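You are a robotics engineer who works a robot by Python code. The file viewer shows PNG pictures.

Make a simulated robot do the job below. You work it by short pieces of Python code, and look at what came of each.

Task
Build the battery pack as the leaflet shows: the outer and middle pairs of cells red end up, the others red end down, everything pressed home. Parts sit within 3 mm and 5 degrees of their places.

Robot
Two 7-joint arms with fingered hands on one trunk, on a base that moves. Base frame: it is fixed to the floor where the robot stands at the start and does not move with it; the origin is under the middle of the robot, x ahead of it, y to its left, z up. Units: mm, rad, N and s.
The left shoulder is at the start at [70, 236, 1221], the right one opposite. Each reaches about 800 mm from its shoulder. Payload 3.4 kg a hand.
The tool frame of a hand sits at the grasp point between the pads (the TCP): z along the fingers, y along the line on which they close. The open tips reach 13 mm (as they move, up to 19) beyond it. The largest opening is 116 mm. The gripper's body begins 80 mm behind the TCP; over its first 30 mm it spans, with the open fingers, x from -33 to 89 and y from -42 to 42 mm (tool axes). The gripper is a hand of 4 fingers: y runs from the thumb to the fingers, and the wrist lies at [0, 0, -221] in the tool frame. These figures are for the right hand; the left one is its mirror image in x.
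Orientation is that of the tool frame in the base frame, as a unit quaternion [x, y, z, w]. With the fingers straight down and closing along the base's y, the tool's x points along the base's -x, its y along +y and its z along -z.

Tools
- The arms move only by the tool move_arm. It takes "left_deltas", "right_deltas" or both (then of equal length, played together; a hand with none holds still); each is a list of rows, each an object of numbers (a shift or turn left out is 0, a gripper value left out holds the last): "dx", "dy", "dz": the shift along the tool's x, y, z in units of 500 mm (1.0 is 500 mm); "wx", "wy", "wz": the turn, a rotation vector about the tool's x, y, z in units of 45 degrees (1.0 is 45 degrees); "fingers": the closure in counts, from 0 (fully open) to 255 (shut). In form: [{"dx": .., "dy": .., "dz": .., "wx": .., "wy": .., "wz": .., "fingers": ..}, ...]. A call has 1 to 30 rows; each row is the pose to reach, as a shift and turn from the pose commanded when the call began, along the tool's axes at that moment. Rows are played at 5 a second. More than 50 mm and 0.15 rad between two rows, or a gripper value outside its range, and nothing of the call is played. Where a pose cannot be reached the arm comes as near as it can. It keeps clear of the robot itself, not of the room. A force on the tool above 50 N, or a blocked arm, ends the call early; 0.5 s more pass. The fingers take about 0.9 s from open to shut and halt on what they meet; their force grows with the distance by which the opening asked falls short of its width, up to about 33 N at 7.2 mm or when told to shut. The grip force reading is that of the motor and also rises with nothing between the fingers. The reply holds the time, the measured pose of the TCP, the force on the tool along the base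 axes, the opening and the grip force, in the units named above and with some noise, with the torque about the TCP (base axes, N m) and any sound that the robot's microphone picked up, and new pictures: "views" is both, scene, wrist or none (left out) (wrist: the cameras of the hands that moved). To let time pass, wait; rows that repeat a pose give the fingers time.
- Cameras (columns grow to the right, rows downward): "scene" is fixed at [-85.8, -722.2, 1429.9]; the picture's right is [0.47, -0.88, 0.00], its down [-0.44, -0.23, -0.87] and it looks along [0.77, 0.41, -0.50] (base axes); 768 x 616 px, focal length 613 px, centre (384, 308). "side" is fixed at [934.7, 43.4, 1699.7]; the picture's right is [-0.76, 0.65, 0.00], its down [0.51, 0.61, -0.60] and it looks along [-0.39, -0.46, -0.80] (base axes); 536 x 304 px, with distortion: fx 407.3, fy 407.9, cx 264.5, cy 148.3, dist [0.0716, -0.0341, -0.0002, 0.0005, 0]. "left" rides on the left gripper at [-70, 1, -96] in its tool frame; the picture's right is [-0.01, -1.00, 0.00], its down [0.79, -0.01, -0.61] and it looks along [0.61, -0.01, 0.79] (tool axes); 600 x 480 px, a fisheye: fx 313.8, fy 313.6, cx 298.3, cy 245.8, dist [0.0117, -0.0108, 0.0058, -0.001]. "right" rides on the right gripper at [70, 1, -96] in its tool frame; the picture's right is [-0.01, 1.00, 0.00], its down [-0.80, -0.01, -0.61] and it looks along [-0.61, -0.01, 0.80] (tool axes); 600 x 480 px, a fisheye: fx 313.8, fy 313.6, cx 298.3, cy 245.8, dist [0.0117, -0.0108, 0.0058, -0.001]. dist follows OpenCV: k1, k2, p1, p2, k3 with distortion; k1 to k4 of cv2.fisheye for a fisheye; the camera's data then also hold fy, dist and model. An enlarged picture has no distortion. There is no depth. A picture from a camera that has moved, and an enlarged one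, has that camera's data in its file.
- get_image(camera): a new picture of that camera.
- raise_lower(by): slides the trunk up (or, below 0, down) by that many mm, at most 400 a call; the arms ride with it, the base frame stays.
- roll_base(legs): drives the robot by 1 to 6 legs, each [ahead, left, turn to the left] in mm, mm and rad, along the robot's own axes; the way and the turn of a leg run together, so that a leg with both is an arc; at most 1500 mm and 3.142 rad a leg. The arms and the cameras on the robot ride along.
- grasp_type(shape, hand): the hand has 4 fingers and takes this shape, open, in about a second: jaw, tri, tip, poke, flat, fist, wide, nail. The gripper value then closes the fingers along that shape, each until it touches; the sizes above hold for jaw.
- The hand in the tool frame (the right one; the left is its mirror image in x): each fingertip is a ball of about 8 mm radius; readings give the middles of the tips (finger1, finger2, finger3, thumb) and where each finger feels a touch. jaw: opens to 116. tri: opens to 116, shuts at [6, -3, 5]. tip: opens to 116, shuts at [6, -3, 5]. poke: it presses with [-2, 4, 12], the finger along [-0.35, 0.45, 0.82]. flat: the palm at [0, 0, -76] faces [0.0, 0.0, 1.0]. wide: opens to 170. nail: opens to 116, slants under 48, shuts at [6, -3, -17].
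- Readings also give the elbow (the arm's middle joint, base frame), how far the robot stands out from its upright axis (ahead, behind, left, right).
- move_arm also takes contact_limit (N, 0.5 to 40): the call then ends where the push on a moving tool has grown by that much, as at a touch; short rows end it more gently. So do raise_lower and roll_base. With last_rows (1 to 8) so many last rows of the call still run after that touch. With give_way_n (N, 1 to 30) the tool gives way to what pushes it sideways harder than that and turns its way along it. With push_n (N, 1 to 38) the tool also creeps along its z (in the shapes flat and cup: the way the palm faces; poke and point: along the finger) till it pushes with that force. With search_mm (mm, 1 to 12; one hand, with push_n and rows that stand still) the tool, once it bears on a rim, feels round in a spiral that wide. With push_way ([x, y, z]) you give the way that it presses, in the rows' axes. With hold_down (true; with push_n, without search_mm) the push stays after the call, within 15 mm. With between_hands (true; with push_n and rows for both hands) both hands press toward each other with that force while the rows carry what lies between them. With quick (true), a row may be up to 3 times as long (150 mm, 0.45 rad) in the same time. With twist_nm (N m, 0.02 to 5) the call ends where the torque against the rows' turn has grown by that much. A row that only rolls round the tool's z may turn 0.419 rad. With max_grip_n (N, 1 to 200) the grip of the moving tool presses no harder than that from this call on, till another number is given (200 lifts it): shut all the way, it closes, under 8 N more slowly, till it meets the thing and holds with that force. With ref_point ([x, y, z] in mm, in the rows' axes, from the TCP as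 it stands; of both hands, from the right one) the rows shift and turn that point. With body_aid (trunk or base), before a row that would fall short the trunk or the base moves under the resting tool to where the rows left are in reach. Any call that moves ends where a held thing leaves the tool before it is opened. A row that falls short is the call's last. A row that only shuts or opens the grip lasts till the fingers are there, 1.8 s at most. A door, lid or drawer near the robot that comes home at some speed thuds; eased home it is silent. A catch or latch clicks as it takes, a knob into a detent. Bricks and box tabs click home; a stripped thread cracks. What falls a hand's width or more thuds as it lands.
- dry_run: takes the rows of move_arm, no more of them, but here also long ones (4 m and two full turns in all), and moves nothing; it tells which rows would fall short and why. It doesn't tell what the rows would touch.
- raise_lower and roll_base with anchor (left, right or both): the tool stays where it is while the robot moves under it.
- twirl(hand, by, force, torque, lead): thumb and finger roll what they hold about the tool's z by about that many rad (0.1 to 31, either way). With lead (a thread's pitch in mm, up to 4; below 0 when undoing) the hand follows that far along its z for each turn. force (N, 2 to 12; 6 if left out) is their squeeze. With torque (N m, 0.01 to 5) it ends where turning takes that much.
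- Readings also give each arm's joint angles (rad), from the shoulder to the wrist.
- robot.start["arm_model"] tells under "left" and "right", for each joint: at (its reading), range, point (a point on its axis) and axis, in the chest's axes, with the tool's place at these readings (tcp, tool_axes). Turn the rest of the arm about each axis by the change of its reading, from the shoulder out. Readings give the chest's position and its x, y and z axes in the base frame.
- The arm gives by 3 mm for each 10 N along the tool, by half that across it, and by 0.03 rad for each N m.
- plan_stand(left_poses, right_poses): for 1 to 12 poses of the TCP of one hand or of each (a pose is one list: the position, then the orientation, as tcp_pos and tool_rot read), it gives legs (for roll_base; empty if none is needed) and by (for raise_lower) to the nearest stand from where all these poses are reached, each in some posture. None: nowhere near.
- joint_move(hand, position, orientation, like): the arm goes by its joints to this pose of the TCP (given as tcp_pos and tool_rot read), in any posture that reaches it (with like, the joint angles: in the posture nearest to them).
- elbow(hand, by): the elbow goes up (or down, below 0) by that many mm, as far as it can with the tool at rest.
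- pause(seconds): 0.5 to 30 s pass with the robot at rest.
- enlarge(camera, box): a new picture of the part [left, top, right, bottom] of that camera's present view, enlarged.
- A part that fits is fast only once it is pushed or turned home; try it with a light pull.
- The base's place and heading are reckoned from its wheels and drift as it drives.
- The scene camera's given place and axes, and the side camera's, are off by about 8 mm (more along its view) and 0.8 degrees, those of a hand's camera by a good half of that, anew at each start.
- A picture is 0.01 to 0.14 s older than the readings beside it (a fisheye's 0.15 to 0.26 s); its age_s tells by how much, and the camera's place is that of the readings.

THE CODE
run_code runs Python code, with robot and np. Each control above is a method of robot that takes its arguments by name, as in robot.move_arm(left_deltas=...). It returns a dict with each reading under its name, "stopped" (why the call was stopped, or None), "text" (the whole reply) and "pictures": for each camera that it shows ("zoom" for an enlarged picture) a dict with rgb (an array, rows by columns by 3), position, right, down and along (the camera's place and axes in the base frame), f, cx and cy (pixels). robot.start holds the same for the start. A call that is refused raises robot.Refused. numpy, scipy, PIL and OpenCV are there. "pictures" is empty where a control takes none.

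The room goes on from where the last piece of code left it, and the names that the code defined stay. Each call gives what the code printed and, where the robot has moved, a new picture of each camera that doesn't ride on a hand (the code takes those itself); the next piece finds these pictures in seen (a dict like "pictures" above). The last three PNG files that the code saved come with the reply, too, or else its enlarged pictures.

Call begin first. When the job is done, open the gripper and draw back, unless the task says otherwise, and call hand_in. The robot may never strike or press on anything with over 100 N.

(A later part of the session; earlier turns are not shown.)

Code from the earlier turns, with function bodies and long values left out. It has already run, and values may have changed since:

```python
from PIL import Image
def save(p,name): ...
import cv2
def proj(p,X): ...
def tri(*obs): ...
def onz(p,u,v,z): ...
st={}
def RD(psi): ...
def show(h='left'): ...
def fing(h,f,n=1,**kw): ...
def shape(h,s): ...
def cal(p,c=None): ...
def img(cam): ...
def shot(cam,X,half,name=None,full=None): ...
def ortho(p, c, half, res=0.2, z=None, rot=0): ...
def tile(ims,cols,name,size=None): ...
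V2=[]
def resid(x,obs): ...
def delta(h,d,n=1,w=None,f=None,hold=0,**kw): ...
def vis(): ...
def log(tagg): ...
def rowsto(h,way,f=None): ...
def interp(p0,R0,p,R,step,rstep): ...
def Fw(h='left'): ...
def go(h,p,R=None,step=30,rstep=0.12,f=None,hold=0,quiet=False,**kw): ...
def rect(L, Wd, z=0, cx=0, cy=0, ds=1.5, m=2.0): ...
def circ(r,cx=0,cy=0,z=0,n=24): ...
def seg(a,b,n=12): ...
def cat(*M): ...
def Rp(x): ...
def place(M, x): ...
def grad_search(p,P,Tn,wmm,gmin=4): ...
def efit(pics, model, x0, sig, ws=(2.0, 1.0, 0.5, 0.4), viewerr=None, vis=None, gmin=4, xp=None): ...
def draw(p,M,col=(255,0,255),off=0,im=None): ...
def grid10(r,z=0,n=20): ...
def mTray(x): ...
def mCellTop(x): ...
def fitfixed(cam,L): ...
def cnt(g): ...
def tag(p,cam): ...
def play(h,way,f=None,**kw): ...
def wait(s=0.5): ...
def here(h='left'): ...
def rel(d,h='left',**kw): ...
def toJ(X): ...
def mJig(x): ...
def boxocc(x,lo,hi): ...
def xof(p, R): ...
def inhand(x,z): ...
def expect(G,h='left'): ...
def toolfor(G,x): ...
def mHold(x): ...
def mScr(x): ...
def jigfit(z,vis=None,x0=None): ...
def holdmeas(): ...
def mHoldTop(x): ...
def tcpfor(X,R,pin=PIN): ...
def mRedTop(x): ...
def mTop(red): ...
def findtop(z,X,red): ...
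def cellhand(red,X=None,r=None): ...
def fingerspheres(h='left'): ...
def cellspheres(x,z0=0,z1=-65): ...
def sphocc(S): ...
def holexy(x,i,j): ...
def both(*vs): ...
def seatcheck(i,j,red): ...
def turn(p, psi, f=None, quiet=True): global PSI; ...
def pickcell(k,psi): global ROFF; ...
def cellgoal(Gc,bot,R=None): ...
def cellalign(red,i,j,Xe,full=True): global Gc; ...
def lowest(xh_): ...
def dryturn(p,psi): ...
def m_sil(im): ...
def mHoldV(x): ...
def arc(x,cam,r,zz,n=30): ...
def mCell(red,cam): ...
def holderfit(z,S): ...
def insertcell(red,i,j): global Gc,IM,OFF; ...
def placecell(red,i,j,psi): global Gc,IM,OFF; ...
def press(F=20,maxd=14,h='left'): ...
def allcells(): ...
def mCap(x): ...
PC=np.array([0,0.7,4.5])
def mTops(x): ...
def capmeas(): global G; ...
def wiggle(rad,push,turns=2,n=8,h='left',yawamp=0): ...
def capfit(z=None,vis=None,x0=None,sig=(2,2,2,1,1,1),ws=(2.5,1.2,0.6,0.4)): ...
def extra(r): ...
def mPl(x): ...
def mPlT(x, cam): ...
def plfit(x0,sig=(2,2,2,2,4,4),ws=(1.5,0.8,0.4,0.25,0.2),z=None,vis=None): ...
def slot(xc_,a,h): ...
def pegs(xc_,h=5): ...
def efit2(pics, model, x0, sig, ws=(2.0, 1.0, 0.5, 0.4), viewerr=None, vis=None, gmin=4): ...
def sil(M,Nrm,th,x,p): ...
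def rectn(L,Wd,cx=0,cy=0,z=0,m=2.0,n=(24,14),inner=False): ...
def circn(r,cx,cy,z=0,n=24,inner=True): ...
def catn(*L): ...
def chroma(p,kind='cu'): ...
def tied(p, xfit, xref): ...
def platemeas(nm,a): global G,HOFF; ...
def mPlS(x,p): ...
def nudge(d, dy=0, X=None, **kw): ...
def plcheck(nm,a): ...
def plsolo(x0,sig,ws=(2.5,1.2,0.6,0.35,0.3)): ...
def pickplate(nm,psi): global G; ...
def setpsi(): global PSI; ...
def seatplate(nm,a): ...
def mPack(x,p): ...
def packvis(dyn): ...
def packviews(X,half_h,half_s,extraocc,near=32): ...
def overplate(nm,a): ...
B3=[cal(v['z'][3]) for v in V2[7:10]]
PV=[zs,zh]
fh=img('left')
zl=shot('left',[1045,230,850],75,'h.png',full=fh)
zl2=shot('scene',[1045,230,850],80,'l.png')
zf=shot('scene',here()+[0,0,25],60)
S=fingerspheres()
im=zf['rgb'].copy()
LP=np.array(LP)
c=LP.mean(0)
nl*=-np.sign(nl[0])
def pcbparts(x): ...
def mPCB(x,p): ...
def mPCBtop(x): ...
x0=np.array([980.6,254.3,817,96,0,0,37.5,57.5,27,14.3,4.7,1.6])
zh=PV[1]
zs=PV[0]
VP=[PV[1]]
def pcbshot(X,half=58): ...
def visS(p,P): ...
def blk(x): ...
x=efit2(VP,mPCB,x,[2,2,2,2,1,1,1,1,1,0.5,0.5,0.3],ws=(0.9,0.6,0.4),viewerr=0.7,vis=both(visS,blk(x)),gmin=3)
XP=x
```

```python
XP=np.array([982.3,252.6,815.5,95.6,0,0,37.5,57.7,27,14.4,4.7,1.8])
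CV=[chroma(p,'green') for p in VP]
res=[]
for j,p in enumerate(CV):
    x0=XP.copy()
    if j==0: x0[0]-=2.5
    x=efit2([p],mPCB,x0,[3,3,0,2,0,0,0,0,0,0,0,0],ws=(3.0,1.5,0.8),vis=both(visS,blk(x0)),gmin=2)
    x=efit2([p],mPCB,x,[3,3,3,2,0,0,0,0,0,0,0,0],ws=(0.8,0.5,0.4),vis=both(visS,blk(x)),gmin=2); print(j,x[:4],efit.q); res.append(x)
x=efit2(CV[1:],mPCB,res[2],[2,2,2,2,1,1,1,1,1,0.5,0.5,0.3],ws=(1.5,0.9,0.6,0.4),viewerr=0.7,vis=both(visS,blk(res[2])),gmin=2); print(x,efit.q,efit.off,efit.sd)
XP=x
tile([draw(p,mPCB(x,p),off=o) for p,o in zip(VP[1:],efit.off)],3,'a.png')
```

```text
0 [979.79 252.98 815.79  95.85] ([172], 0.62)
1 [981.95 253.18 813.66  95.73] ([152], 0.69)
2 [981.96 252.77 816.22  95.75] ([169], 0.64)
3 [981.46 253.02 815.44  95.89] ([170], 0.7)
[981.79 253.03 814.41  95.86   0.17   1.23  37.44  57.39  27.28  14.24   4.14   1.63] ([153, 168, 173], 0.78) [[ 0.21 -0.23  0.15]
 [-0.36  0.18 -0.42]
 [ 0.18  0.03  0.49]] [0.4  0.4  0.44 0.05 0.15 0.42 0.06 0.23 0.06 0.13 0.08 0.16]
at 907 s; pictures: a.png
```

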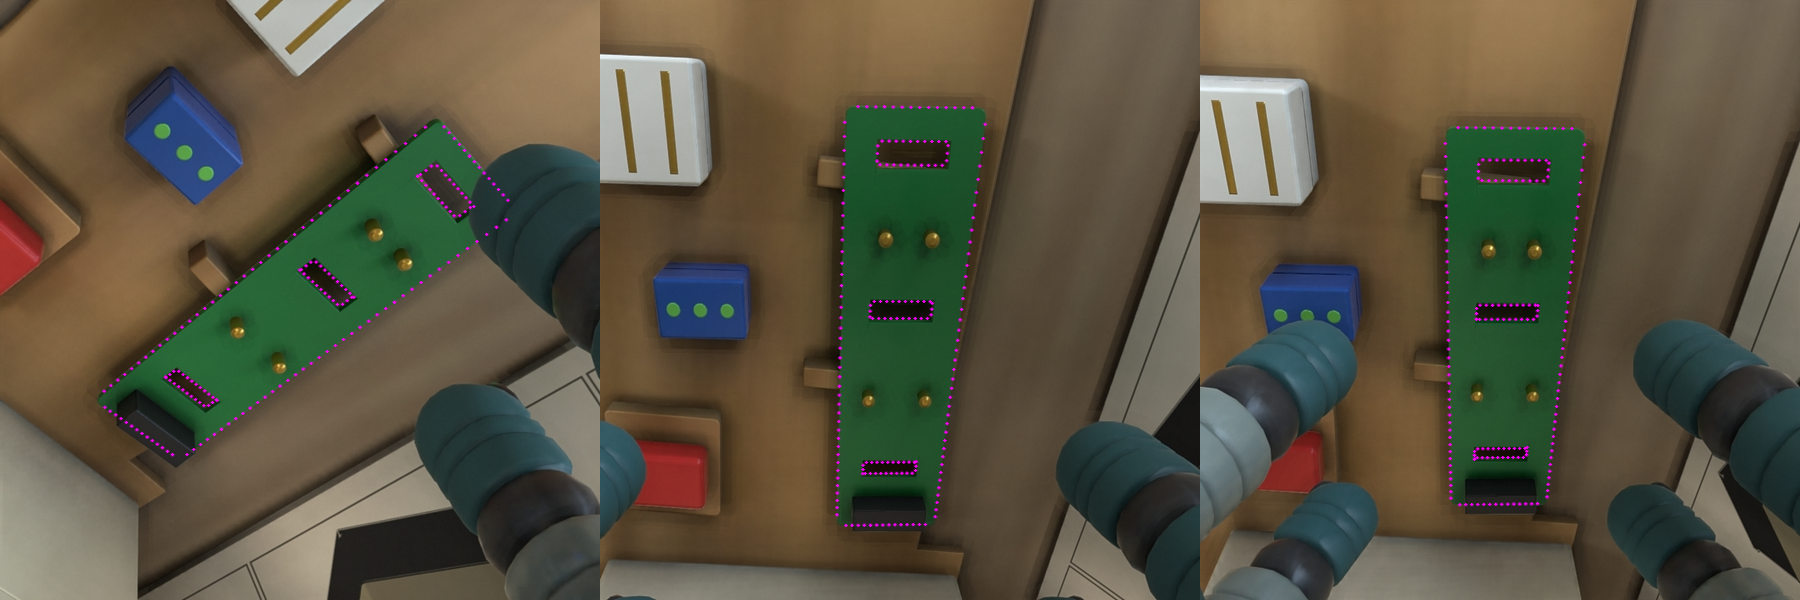

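```python
offs=efit.off.copy(); XP[4:6]=0; XP[2]=814.8; XP[9:12]=[14.3,4.6,1.6]
def toP(X,x=None):
    x=XP if x is None else x
    return (np.array(X)-x[:3])@Rp(x)
v1,v2,v3=VP[1:]
print('bar1',[toP(onz(v2,u,v,813)) for u,v in[(218,160),(218,186),(243,160),(243,186)]])
print('bar2',[toP(onz(v2,u,v,813)) for u,v in[(204,368),(204,387),(236,368),(236,387)]])
# blue dots
for a,b,c in[((162,131),(73,310),(319,203)),((184,152),(100,310),(320,224)),((206,173),(127,310),(321,243))]:
    X,e=tri((v1,*a),(v2,*b),(VP[0],*c)); X2,e2=tri((v1,*a),(v2,*b)); print('dot',X,e,X2,e2,toP(X2))
zb=X2[2]
print('blue corners',[toP(onz(v2,u,v,zb)) for u,v in[(54,278),(149,280),(148,339),(60,337)]])
for a,b,c in[((376,234),(286,238),(288,251)),((405,263),(333,238),(335,251)),((238,331),(268,401),(277,398)),((280,367),(326,401),(333,398))]:
    X,e=tri((v1,*a),(v2,*b),(v3,*c)); print('pin',toP(X),e)
tile([ortho(p,[968,245,813],(35,55),0.15,rot=5.85) for p in(v2,VP[0])],1,'a.png')
```

```text
bar1 [array([28.31, 18.45, -1.8 ]), array([23.77, 18.46, -1.8 ]), array([28.35, 13.41, -1.8 ]), array([23.82, 13.3 , -1.8 ])]
bar2 [array([-14.1 ,  21.84,  -1.8 ]), array([-18.8,  21.9,  -1.8]), array([-14.06,  14.13,  -1.8 ]), array([-18.76,  14.05,  -1.8 ])]
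dot [931.43 249.16 818.26] [0.2, 0.7, 0.6] [931.59 248.9  818.35] [0.4, 0.4] [ 1.02 50.35  3.55]
dot [937.32 249.7  818.33] [0.2, 0.6, 0.5] [937.45 249.42 818.11] [0.4, 0.4] [ 0.93 44.47  3.31]
dot [943.25 250.2  818.08] [0.2, 0.5, 0.4] [943.37 250.04 818.2 ] [0.3, 0.3] [ 0.95 38.52  3.4 ]
blue corners [array([ 7.08, 53.6 ,  3.4 ]), array([ 6.82, 33.3 ,  3.4 ]), array([-5.66, 34.33,  3.4 ]), array([-5.33, 54.12,  3.4 ])]
pin [15.35  4.68  3.  ] [0.3, 0.5, 0.4]
pin [15.3  -5.23  2.52] [0.3, 0.4, 0.4]
pin [-20.05   6.66   2.77] [0.6, 0.4, 0.3]
pin [-20.08  -7.22   2.72] [0.5, 0.5, 0.4]
at 907 s; pictures: a.png
```

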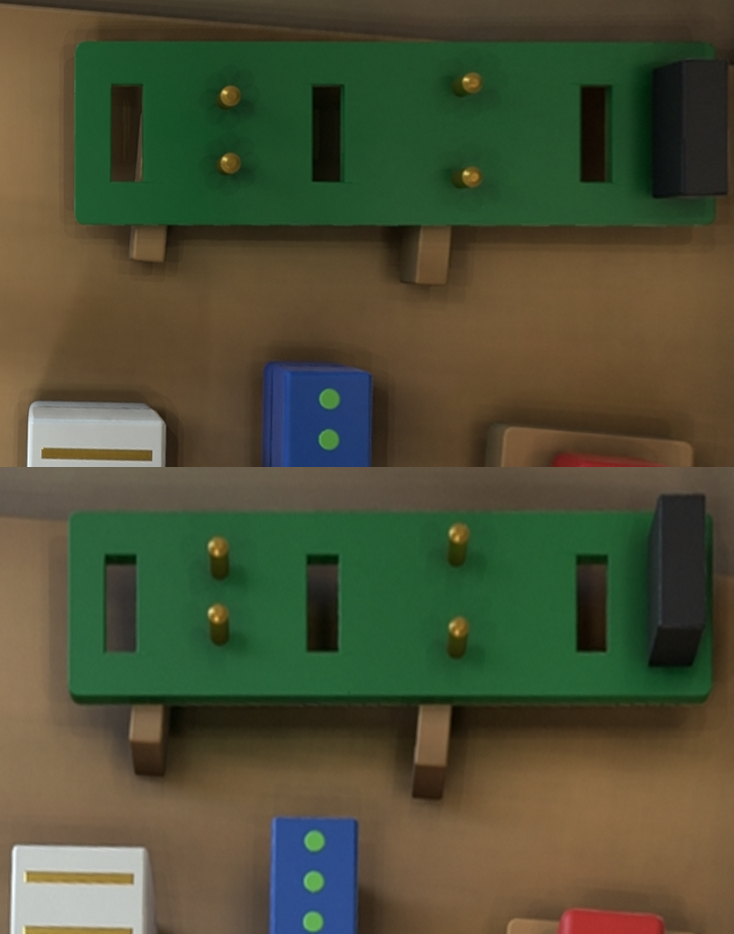

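```python
def pcbfit(x0,half=56,free=[2,2,2,1.5,0,0],ws=(1.5,0.8,0.5,0.4)):
    z=pcbshot(x0[:3]+Rp(x0)@[-4,0,0],half)
    x=efit2([chroma(z,'green')],mPCB,x0,list(free)+[0]*6,ws=ws,vis=both(visS,blk(x0)),gmin=2)
    return x,z
R=RD(95.85); X=XP[:3]+Rp(XP)@[-8,0,1.7]
go('left',tcpfor(X+[0,0,16],R,PC),R,step=6,f=cnt(33)); setpsi(); wait()
x,z=pcbfit(XP); print(x[:4],efit.q, 'pt',z['pt'],here())
x1=x.copy(); x1[:3]+=here()-z['pt']
X=x1[:3]+Rp(x1)@[-8,0,1.7]; tp=tcpfor(X,R,PC); print('target',tp)
go('left',tp+[0,0,11],step=3); wait()
x,z=pcbfit(x1); print(x[:4],efit.q,'pt',z['pt'],here()); print('grip centre in PCB frame',toP(z['pt']+z['Rt']@PC,x))
zs=shot('scene',x[:3],55)
tile([draw(z,mPCB(x,z)),zs],2,'a.png')
```

```text
left p [983.92 244.57 837.7 ] yaw 96.0 z [-0.   -0.01 -1.  ] F [ 0.64 -0.49  0.8 ] gap 32.7 grip 0.1 stop None
[981.9  253.34 812.53  95.79] ([172], 0.66) pt [983.3  245.14 837.  ] [983.3  245.14 837.  ]
target [983.41 245.45 818.73]
left p [985.2  246.74 830.7 ] yaw 96.0 z [-0.   -0.01 -1.  ] F [ 0.66 -0.13  0.1 ] gap 33.7 grip 0.0 stop None
[981.24 253.03 812.44  95.83] ([168], 0.57) pt [983.41 245.45 829.73] [983.41 245.45 829.73]
grip centre in PCB frame [-7.79 -0.69 12.79]
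at 911 s; pictures: scene, side, a.png
```

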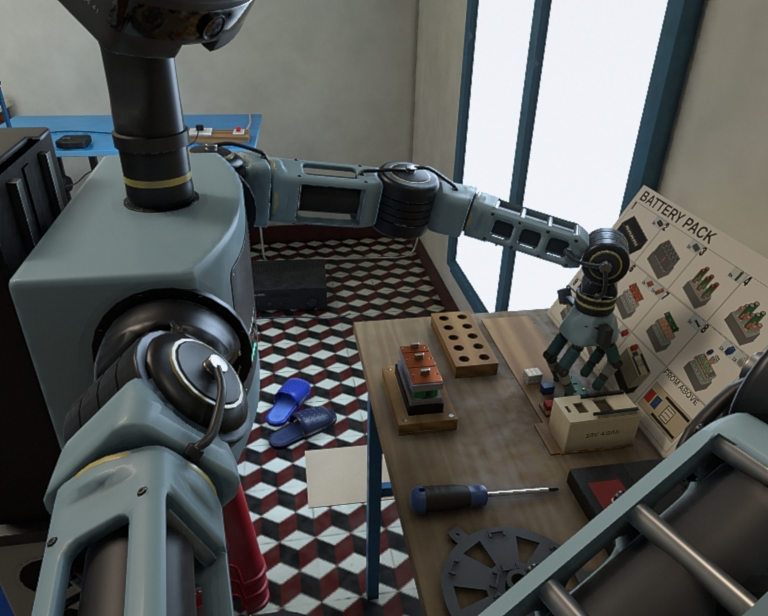

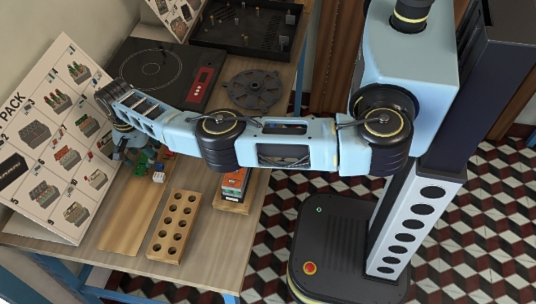

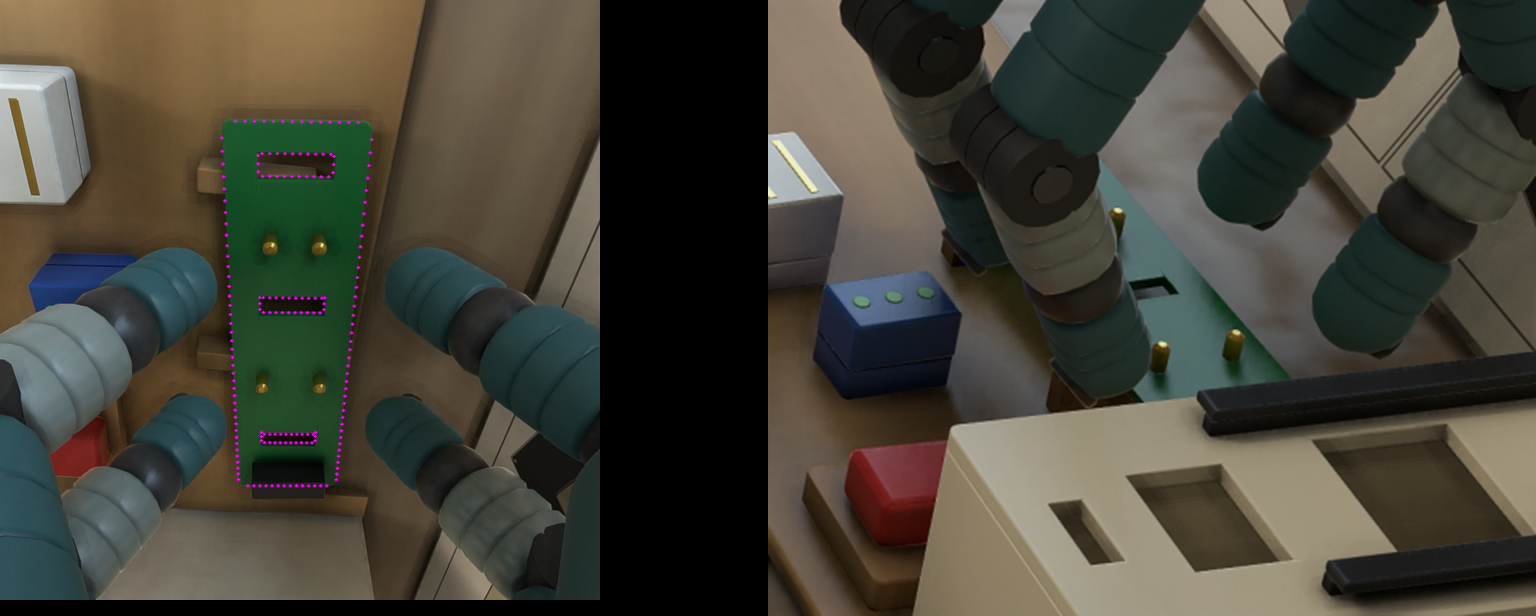

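```python
r=rel([-0.4,0,-11],step=1.5,contact_limit=2); wait()
x,z=pcbfit(x); print(x[:4],efit.q); g=toP(z['pt']+z['Rt']@PC,x); print('grip centre in PCB frame',g)
zs=shot('scene',x[:3],55)
tile([draw(z,mPCB(x,z)),zs],2,'a.png')
```

```text
left p [983.15 245.03 819.6 ] yaw 96.0 z [ 0.   -0.01 -1.  ] F [-0.08 -0.44  0.3 ] gap 33.7 grip 0.0 stop None
[981.91 252.92 811.89  95.84] ([169], 0.57)
grip centre in PCB frame [-7.57  0.37  2.34]
at 913 s; pictures: scene, side, a.png
```

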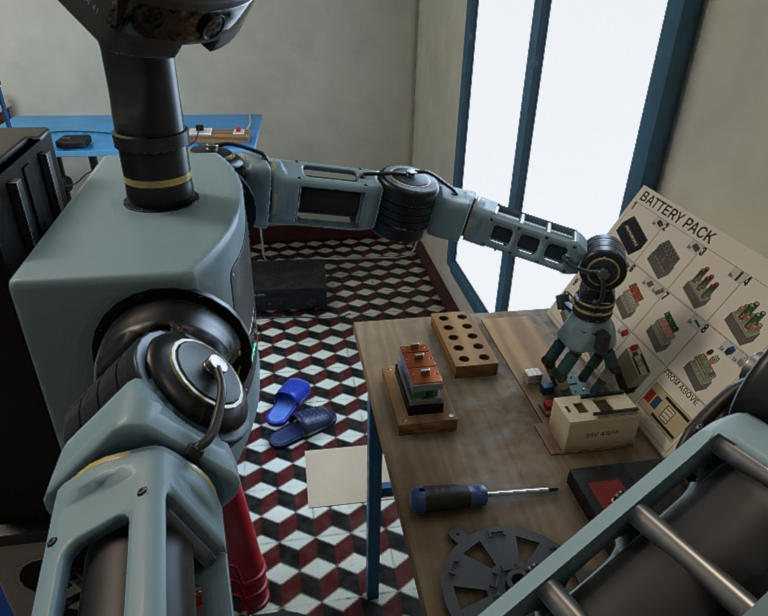

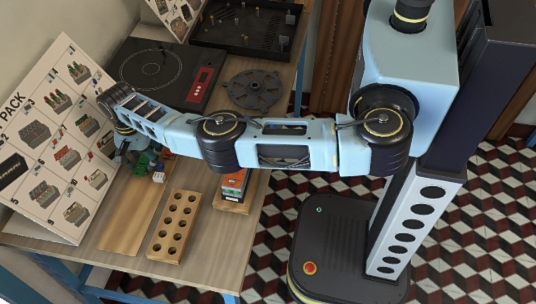

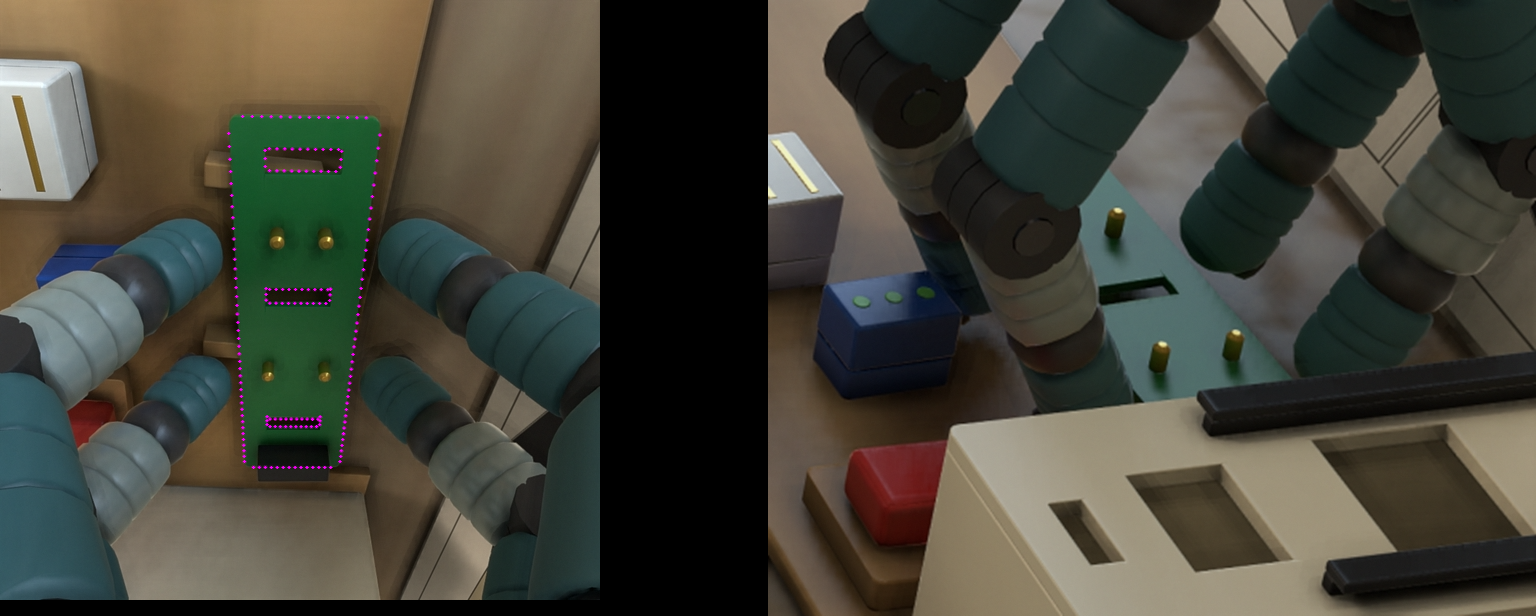

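```python
r=fing('left',255,max_grip_n=10); wait(); show(); print(st['left_fingertips']); print({k:v for k,v in st.items() if 'touch' in k or 'feel' in k})
x,z=pcbfit(x,free=[2,2,2,1.5,2,2]); print(x[:6],efit.q,'grip centre',toP(z['pt']+z['Rt']@PC,x)); G=inhand(x,z)
r=rel([0,0,12],step=2); wait()
x0=np.r_[expect(G),x[6:]]
x,z=pcbfit(x0,free=[2,2,2,1.5,2,2]); print(x[:6],efit.q,'grip centre',toP(z['pt']+z['Rt']@PC,x)); G=inhand(x,z)
zs=shot('scene',x[:3],55)
tile([draw(z,mPCB(x,z)),zs],2,'a.png')
```

```text
left p [982.69 245.26 821.8 ] yaw 96.0 z [ 0. -0. -1.] F [0.87 0.97 5.9 ] gap 15.7 grip 4.7 stop None
[[-18.9, 10.5, 1.4], [18.5, 8.2, 1.5], [18.8, -9.1, 1.4], [-17.9, -11.6, 1.5]]
{'left_touch': [[-18.7, 4.3, 4.6], None, None, [-23.2, -12.3, 11.4]]}
[980.58 252.48 811.61  96.08   0.2    0.11] ([15], 0.47) grip centre [-5.93 -1.96  6.18]
   >> stopped in row 6 (left hand): the held thing left the tool; the commanded pose is now the measured one
left p [984.56 245.72 824.8 ] yaw 96.0 z [-0.   -0.01 -1.  ] F [-0.58  0.07 -0.1 ] gap 0.0 grip 4.7 stop stopped in row 6 (left hand): the held thing left the tool; the commanded pose is now the measured one
[979.37 251.88 814.1   96.09   0.34   0.26] ([11], 0.45) grip centre [-6.76 -2.2   6.26]
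at 917 s; pictures: scene, side, a.png
```

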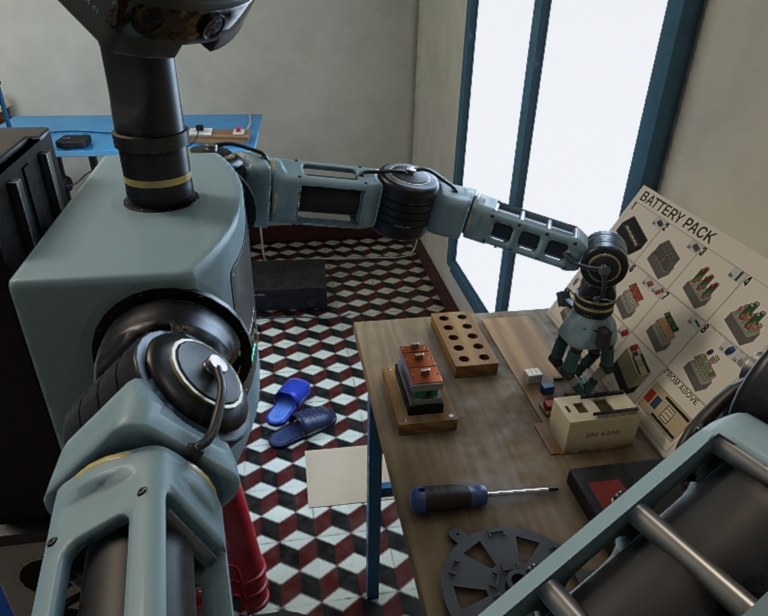

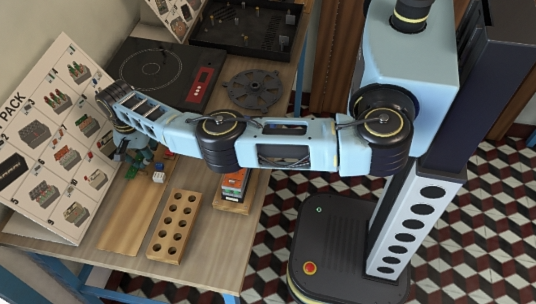

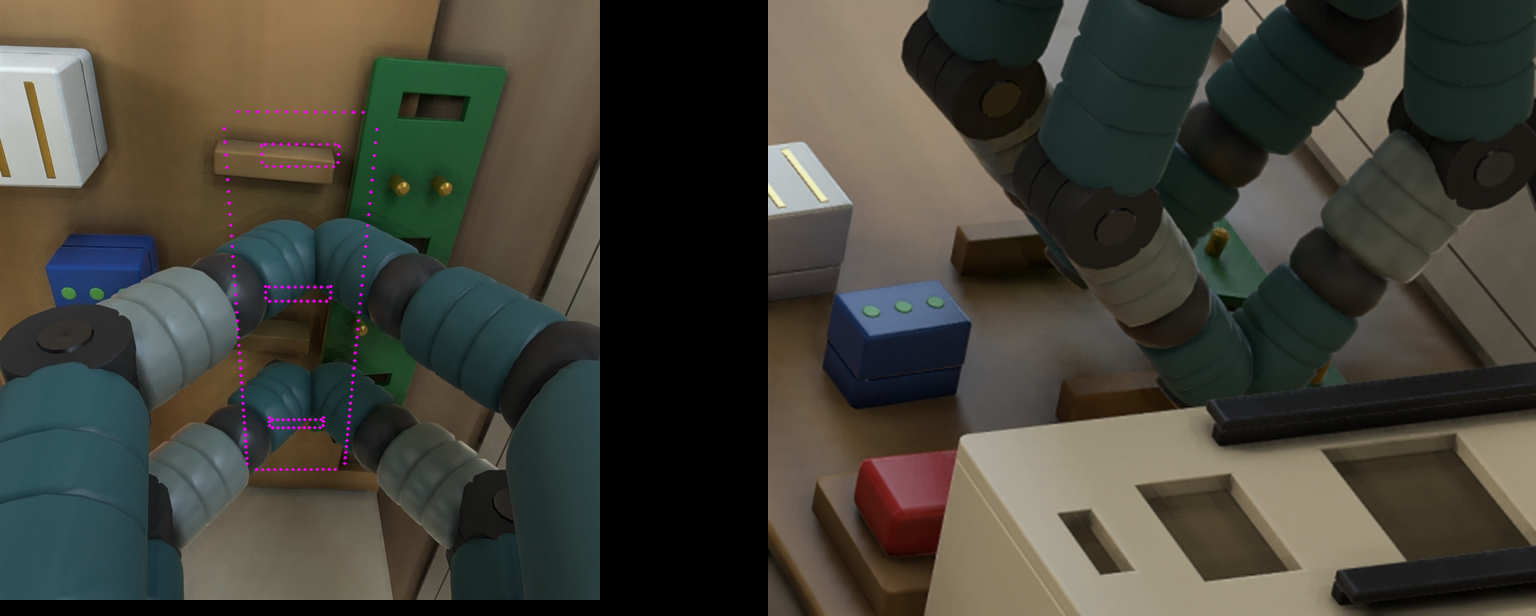

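```python
r=rel([0,0,35],step=4); fing('left',cnt(70)); wait()
z1=pcbshot([1003,255,806],65); zs=shot('scene',[1000,255,808],60)
go('left',[985,235,885],step=10); wait(); z2=pcbshot([1003,255,806],65)
zd=shot('side',[1000,255,808],70)
tile([z1,z2],2,'a.png'); save(zs,'b.png'); save(zd,'c.png')
```

```text
left p [983.37 245.49 860.8 ] yaw 96.0 z [ 0.   -0.01 -1.  ] F [-0.12 -0.16  0.  ] gap 0.0 grip 9.6 stop None
left p [987.09 234.22 884.9 ] yaw 96.0 z [ 0.   -0.01 -1.  ] F [ 1.   -0.01 -0.2 ] gap 69.7 grip 0.1 stop None
at 922 s; pictures: scene, side, a.png, b.png, c.png
```

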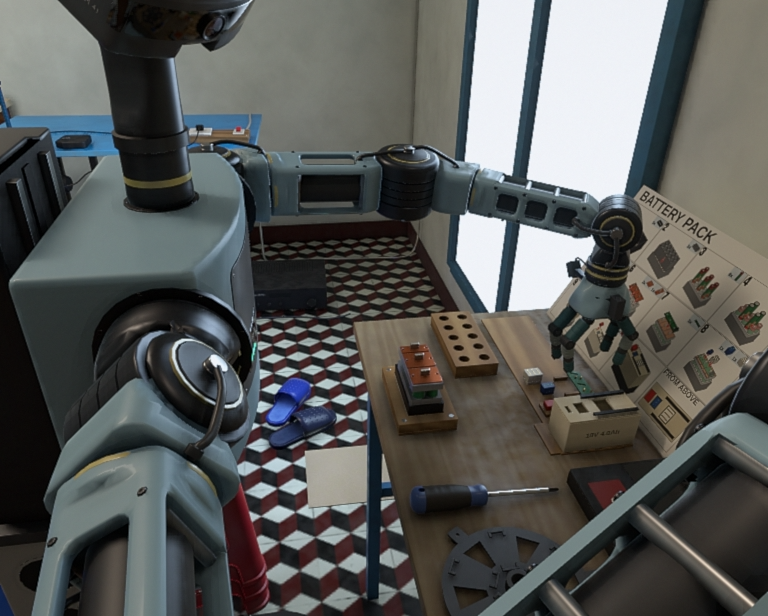

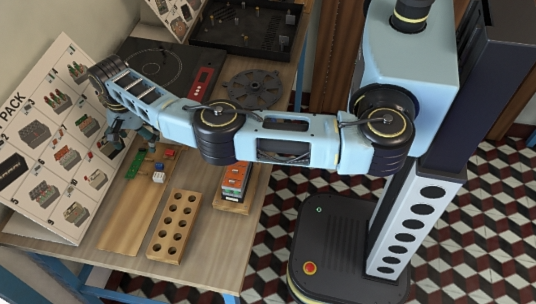

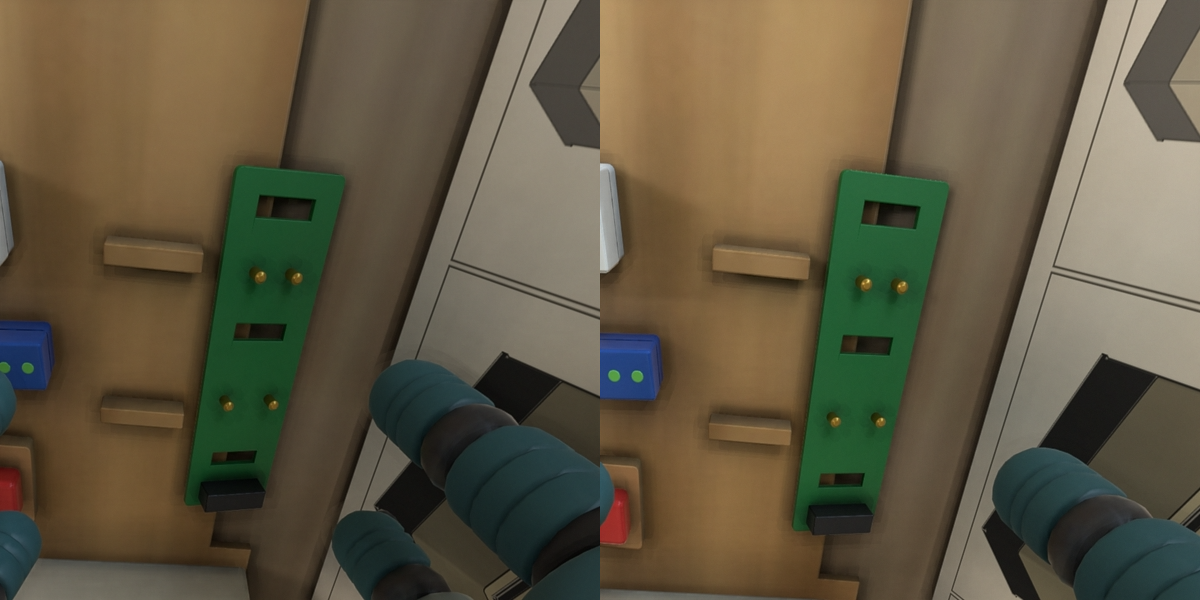

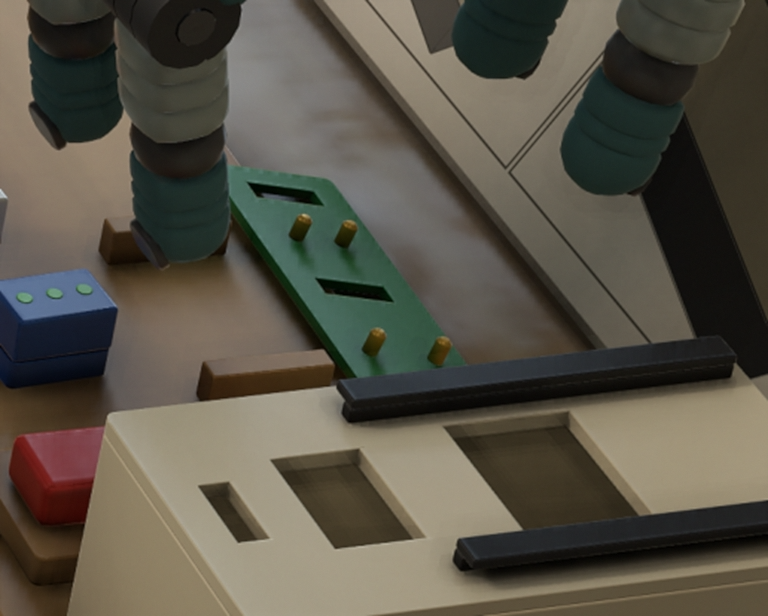

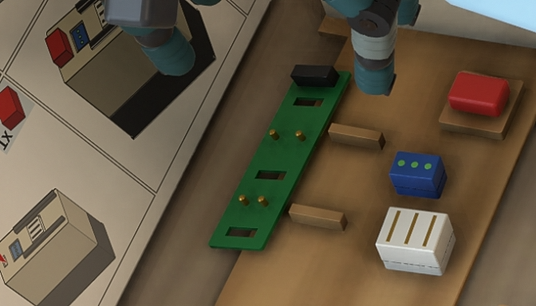

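```python
D=XP[6:].copy()
Xs,e=tri((z1,260,331),(z2,267,345),(zd,270,175)); print(Xs,e)
Xs1,e=tri((z1,286,208),(z2,291,215),(zd,241,232)); print(Xs1,e)
best=None
for zz in(804,806,808):
  for tl in(12,18):
    c=onz(z1,260,331,zz); c1=onz(z1,286,208,zz); c3=onz(z1,234,457,zz); yw=np.degrees(np.arctan2(*(c1-c3)[1::-1]))
    x0=np.r_[c,yw,0,tl,D]
    x=efit2([chroma(z1,'green'),chroma(z2,'green')],mPCB,x0,[2,2,2,2,1,5]+[0]*6,ws=(2,1.2,0.7,0.45),viewerr=0.5,vis=both(visS,blk(x0)),gmin=2)
    sc=sum(efit.q[0])*efit.q[1]; print(x[:6],efit.q)
    if best is None or sc>best[0]: best=(sc,x)
XP2=best[1]
print('board edge',[onz(z1,u,v,803.5) for u,v in[(309,5),(281,165),(213,540)]])
print('bars',[onz(z1,u,v,811.5) for u,v in[(104,246),(201,254),(201,273),(101,404),(182,409),(182,428)]])
turn([860,300,900],105)
shape('left','nail'); ims=[]
for g in(40,27,15):
    fing('left',cnt(g),max_grip_n=200); wait(); print(g,st['left_finger_gap'],st['left_fingertips'])
    ims.append(shot('scene',here()+[0,0,22],55))
shape('left','poke'); wait(); print(st['left_fingertips']); ims.append(shot('scene',here()+[0,0,22],55))
tile(ims,2,'f.png'); tile([draw(p,mPCB(XP2,p)) for p in(z1,z2)],2,'a.png')
```

```text
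[1003.59  255.76  791.37] [0.5, 1.2, 1.6]
[1002.48  288.38  794.37] [1.0, 1.4, 2.3]
[1001.43  260.5   805.74   90.5     0.58   15.42] ([170, 170], 0.76)
[1001.42  260.52  805.79   90.5     0.61   15.48] ([170, 170], 0.75)
[1001.4   260.56  805.91   90.52    0.64   15.51] ([170, 170], 0.76)
[1001.4   260.56  805.92   90.52    0.64   15.54] ([170, 170], 0.75)
[1001.37  260.6   806.07   90.54    0.7    15.6 ] ([170, 170], 0.75)
[1001.37  260.6   806.06   90.54    0.7    15.59] ([170, 170], 0.76)
board edge [array([997.52, 326.11, 803.5 ]), array([998.33, 298.65, 803.5 ]), array([1000.86,  185.02,  803.5 ])]
bars [array([959.88, 278.87, 811.5 ]), array([982.42, 279.68, 811.5 ]), array([983.04, 275.44, 811.5 ]), array([960.75, 237.95, 811.5 ]), array([983.07, 238.88, 811.5 ]), array([983.82, 232.88, 811.5 ])]
40 40.2 [[-19.0, 25.8, -15.6], [19.7, 25.3, -16.0], [18.8, -25.9, -16.1], [-17.8, -26.1, -15.6]]
27 26.7 [[-19.4, 21.1, -16.6], [18.5, 20.8, -16.6], [19.2, -21.1, -16.8], [-19.0, -21.4, -17.3]]
15 15.1 [[-19.5, 14.8, -17.2], [19.0, 15.2, -16.5], [19.2, -14.9, -18.5], [-19.1, -15.6, -17.1]]
[[-19.0, 12.9, -21.1], [19.8, 11.6, -20.8], [19.3, -11.7, -21.2], [-1.4, 1.1, 5.7]]
at 933 s; pictures: scene, side, f.png, a.png
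```

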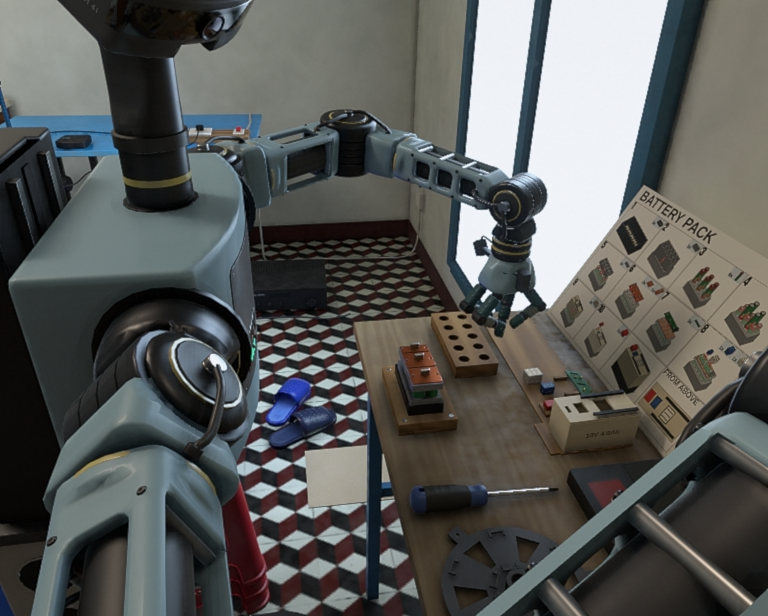

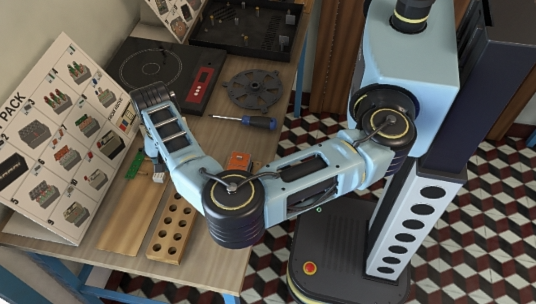

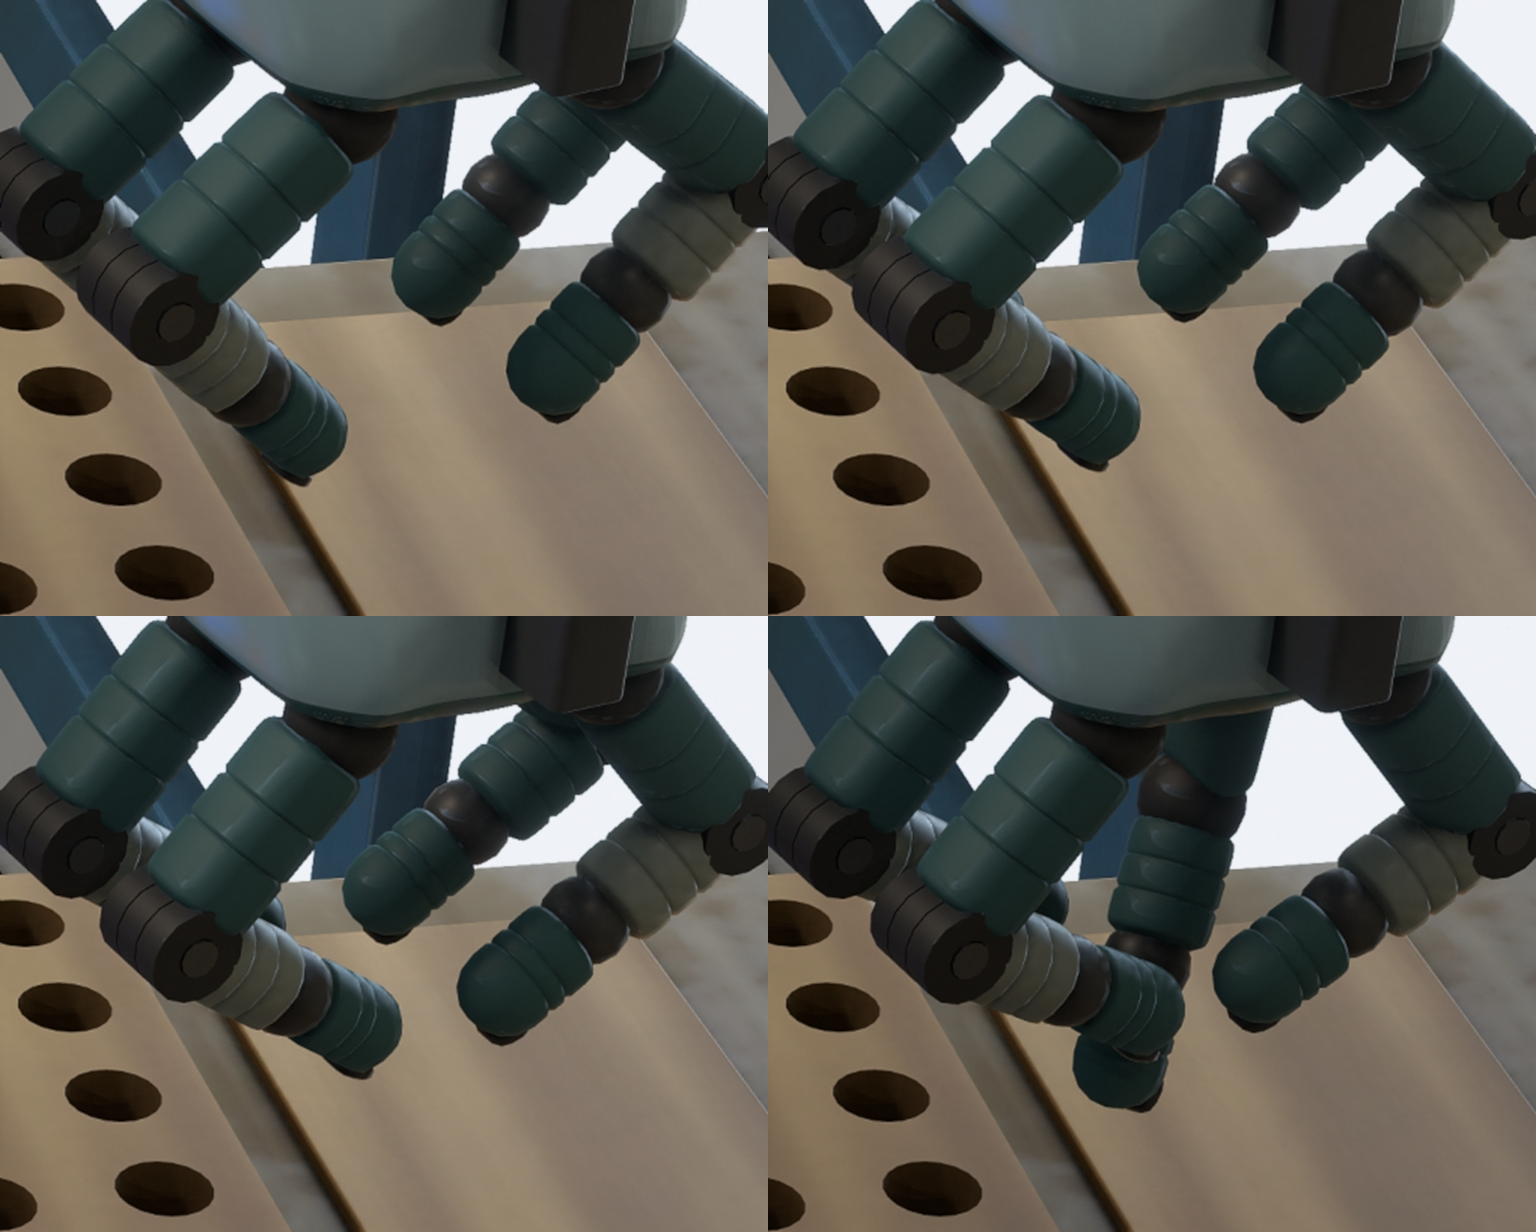

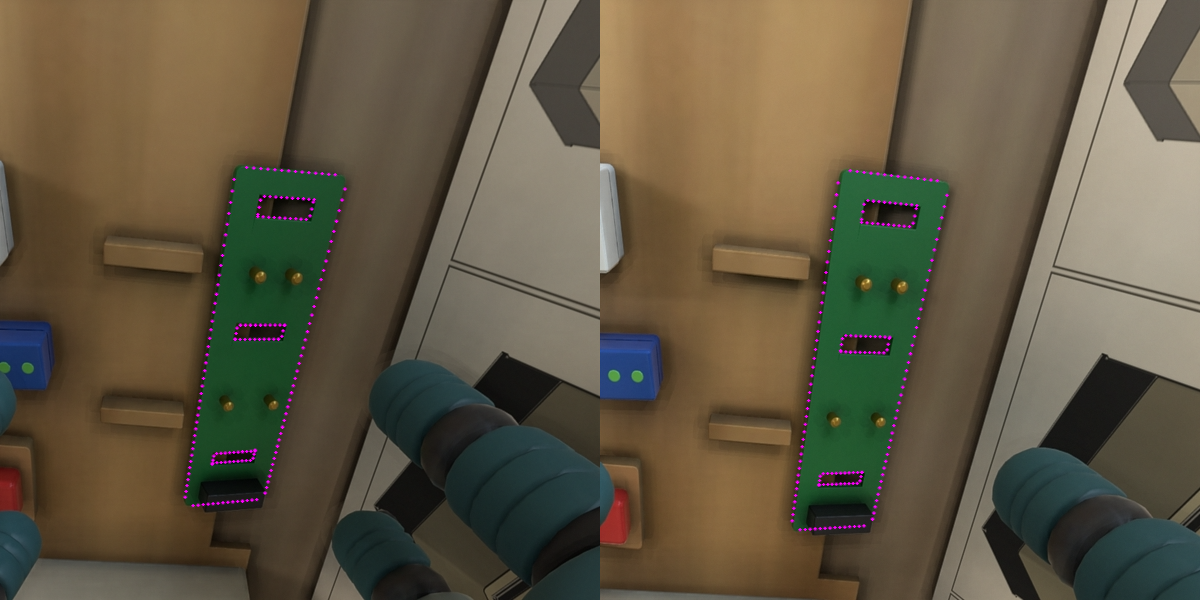

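```python
tips=[]
for k in range(4): wait(); tips.append(st['left_fingertips'][3])
POKE=np.mean(tips,0); print(POKE)
turn([940,280,900],180); wait()
z=pcbshot([1001,258,806],65); z.pop('S')
x=efit2([chroma(z,'green')],mPCB,XP2,[2,2,0.7,2,0,0]+[0]*6,ws=(2,1.2,0.7,0.45),vis=blk(XP2),gmin=2); print(x[:6],efit.q)
R=RD(180); X=XP2[:3]+Rp(XP2)@[3,0,0]
go('left',tcpfor(X+[0,0,8+22],R,POKE),R,step=12); wait()
z2=shot('left',[1001,258,806],60)
x=efit2([chroma(z2,'green')],mPCB,XP2,[2,2,0.7,2,0,0]+[0]*6,ws=(2,1.2,0.7,0.45),vis=blk(XP2),gmin=2); print(x[:6],efit.q)
f=img('left')
tile([draw(z2,mPCB(x,z2)),f],2,'a.png'); shot('scene',[1001,258,830],75,'b.png');
```

```text
[-1.4  1.1  5.7]
[1001.76  258.89  805.54   90.2     0.58   15.42] ([41], 0.46)
left p [1001.97  264.88  840.9 ] yaw -179.9 z [-0. -0. -1.] F [-0.07 -0.58  0.  ] gap 0.0 grip 0.1 stop None
[1002.13  261.58  804.96   90.65    0.58   15.42] ([155], 0.7)
at 940 s; pictures: scene, side, a.png, b.png
```

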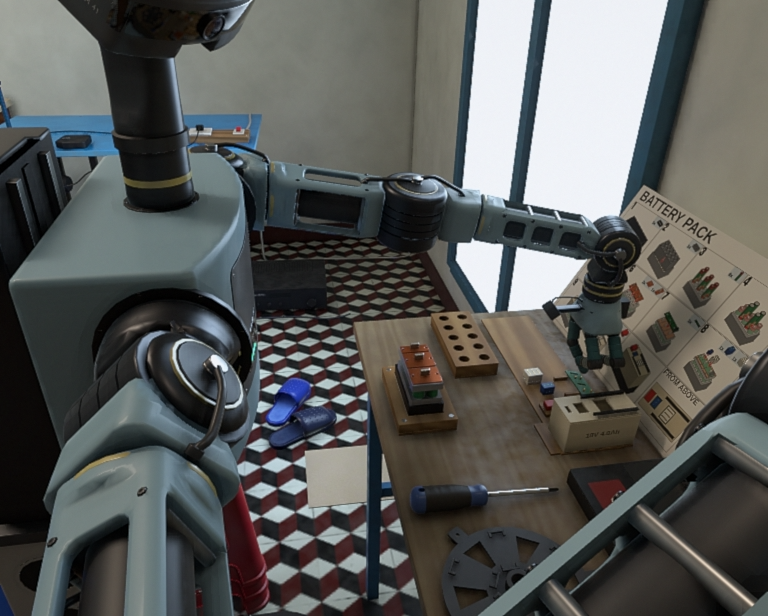

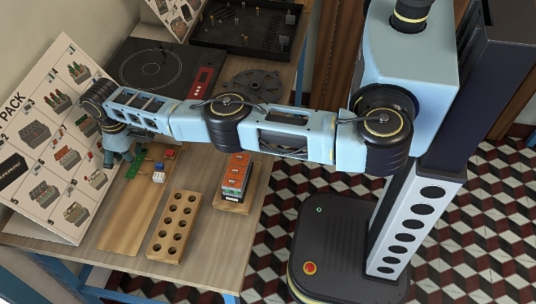

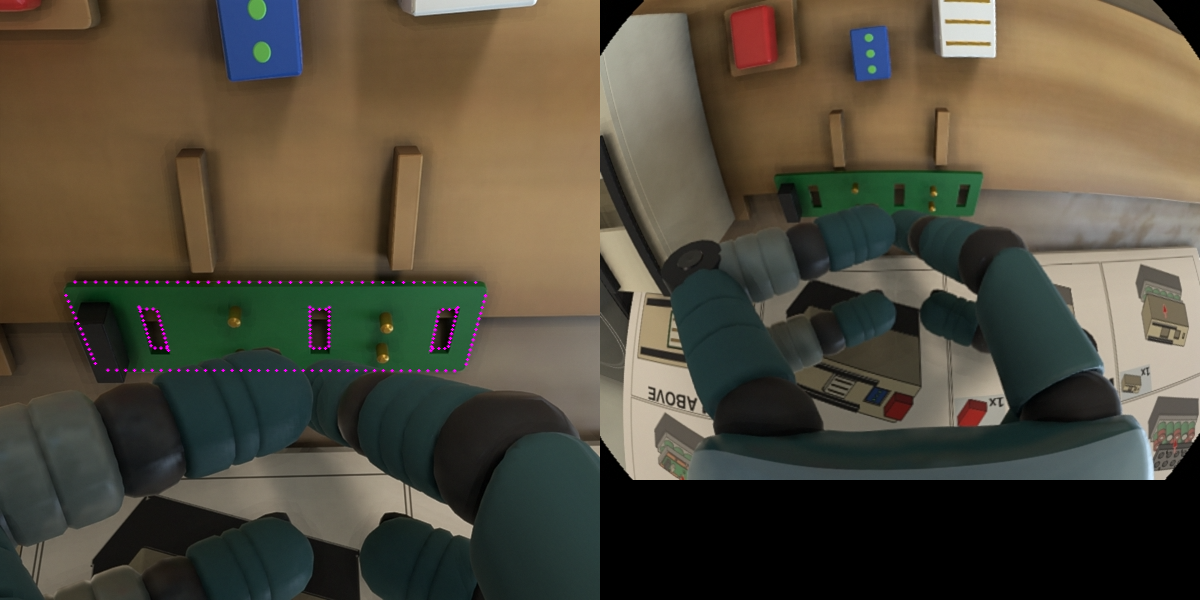

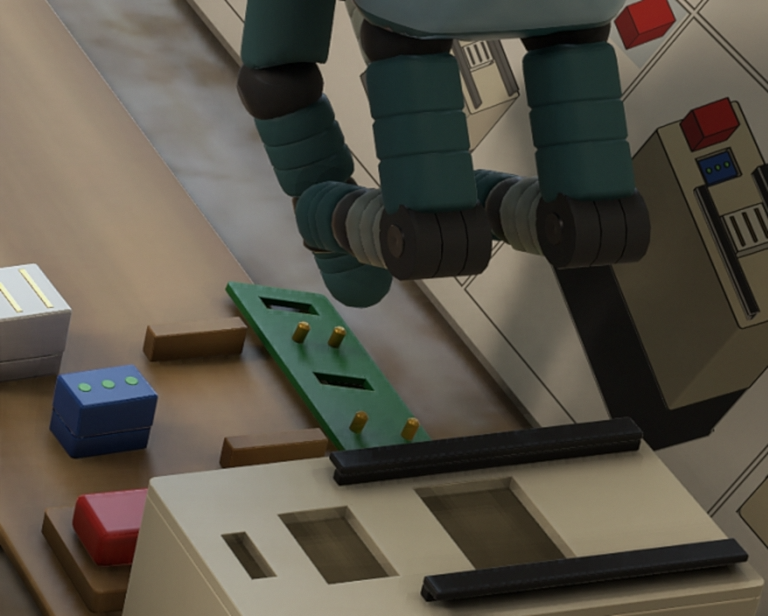

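```python
xb=XP2.copy(); xb[:3]=[1001.7,261.2,805.4]
X=xb[:3]+Rp(xb)@[2,0,8]
go('left',tcpfor(X+[0,0,7],R,POKE),R,step=4)
r=rel([0,0,-10],step=1,contact_limit=1.5); ZT=here()[2]; print('touch tcp z',ZT,'expected',tcpfor(X,R,POKE)[2])
rel([0,0,2.0],step=2)
z=shot('left',[1001,258,806],60)
r=rel([-0.9,40,0],step=2,contact_limit=3); wait()
z2=shot('left',[1001,290,806],70); zs=shot('scene',[1001,290,812],70)
tile([z,z2],2,'a.png'); save(zs,'b.png')
```

```text
>> left hand out of reach, approached as far as the arm can: row 2 (row 2: the arm is stretched; short by 3.0 mm and 0.0 rad)
left p [1002.84  263.71  836.5 ] yaw -179.9 z [-0. -0. -1.] F [ 0.04 -0.28  0.  ] gap 0.0 grip 0.0 stop None
left p [1001.45  264.03  826.2 ] yaw -179.9 z [-0. -0. -1.] F [-2.22  0.06 -0.3 ] gap 0.0 grip 0.1 stop None
touch tcp z 826.5 expected 818.8360031127667
left p [1002.22  263.56  827.8 ] yaw -179.9 z [-0. -0. -1.] F [ 0.64  0.01 -0.1 ] gap 0.0 grip 0.1 stop None
left p [1000.47  305.06  828.8 ] yaw -179.9 z [-0. -0. -1.] F [0.74 0.31 0.1 ] gap 0.0 grip 0.1 stop None
at 951 s; pictures: scene, side, a.png, b.png
```

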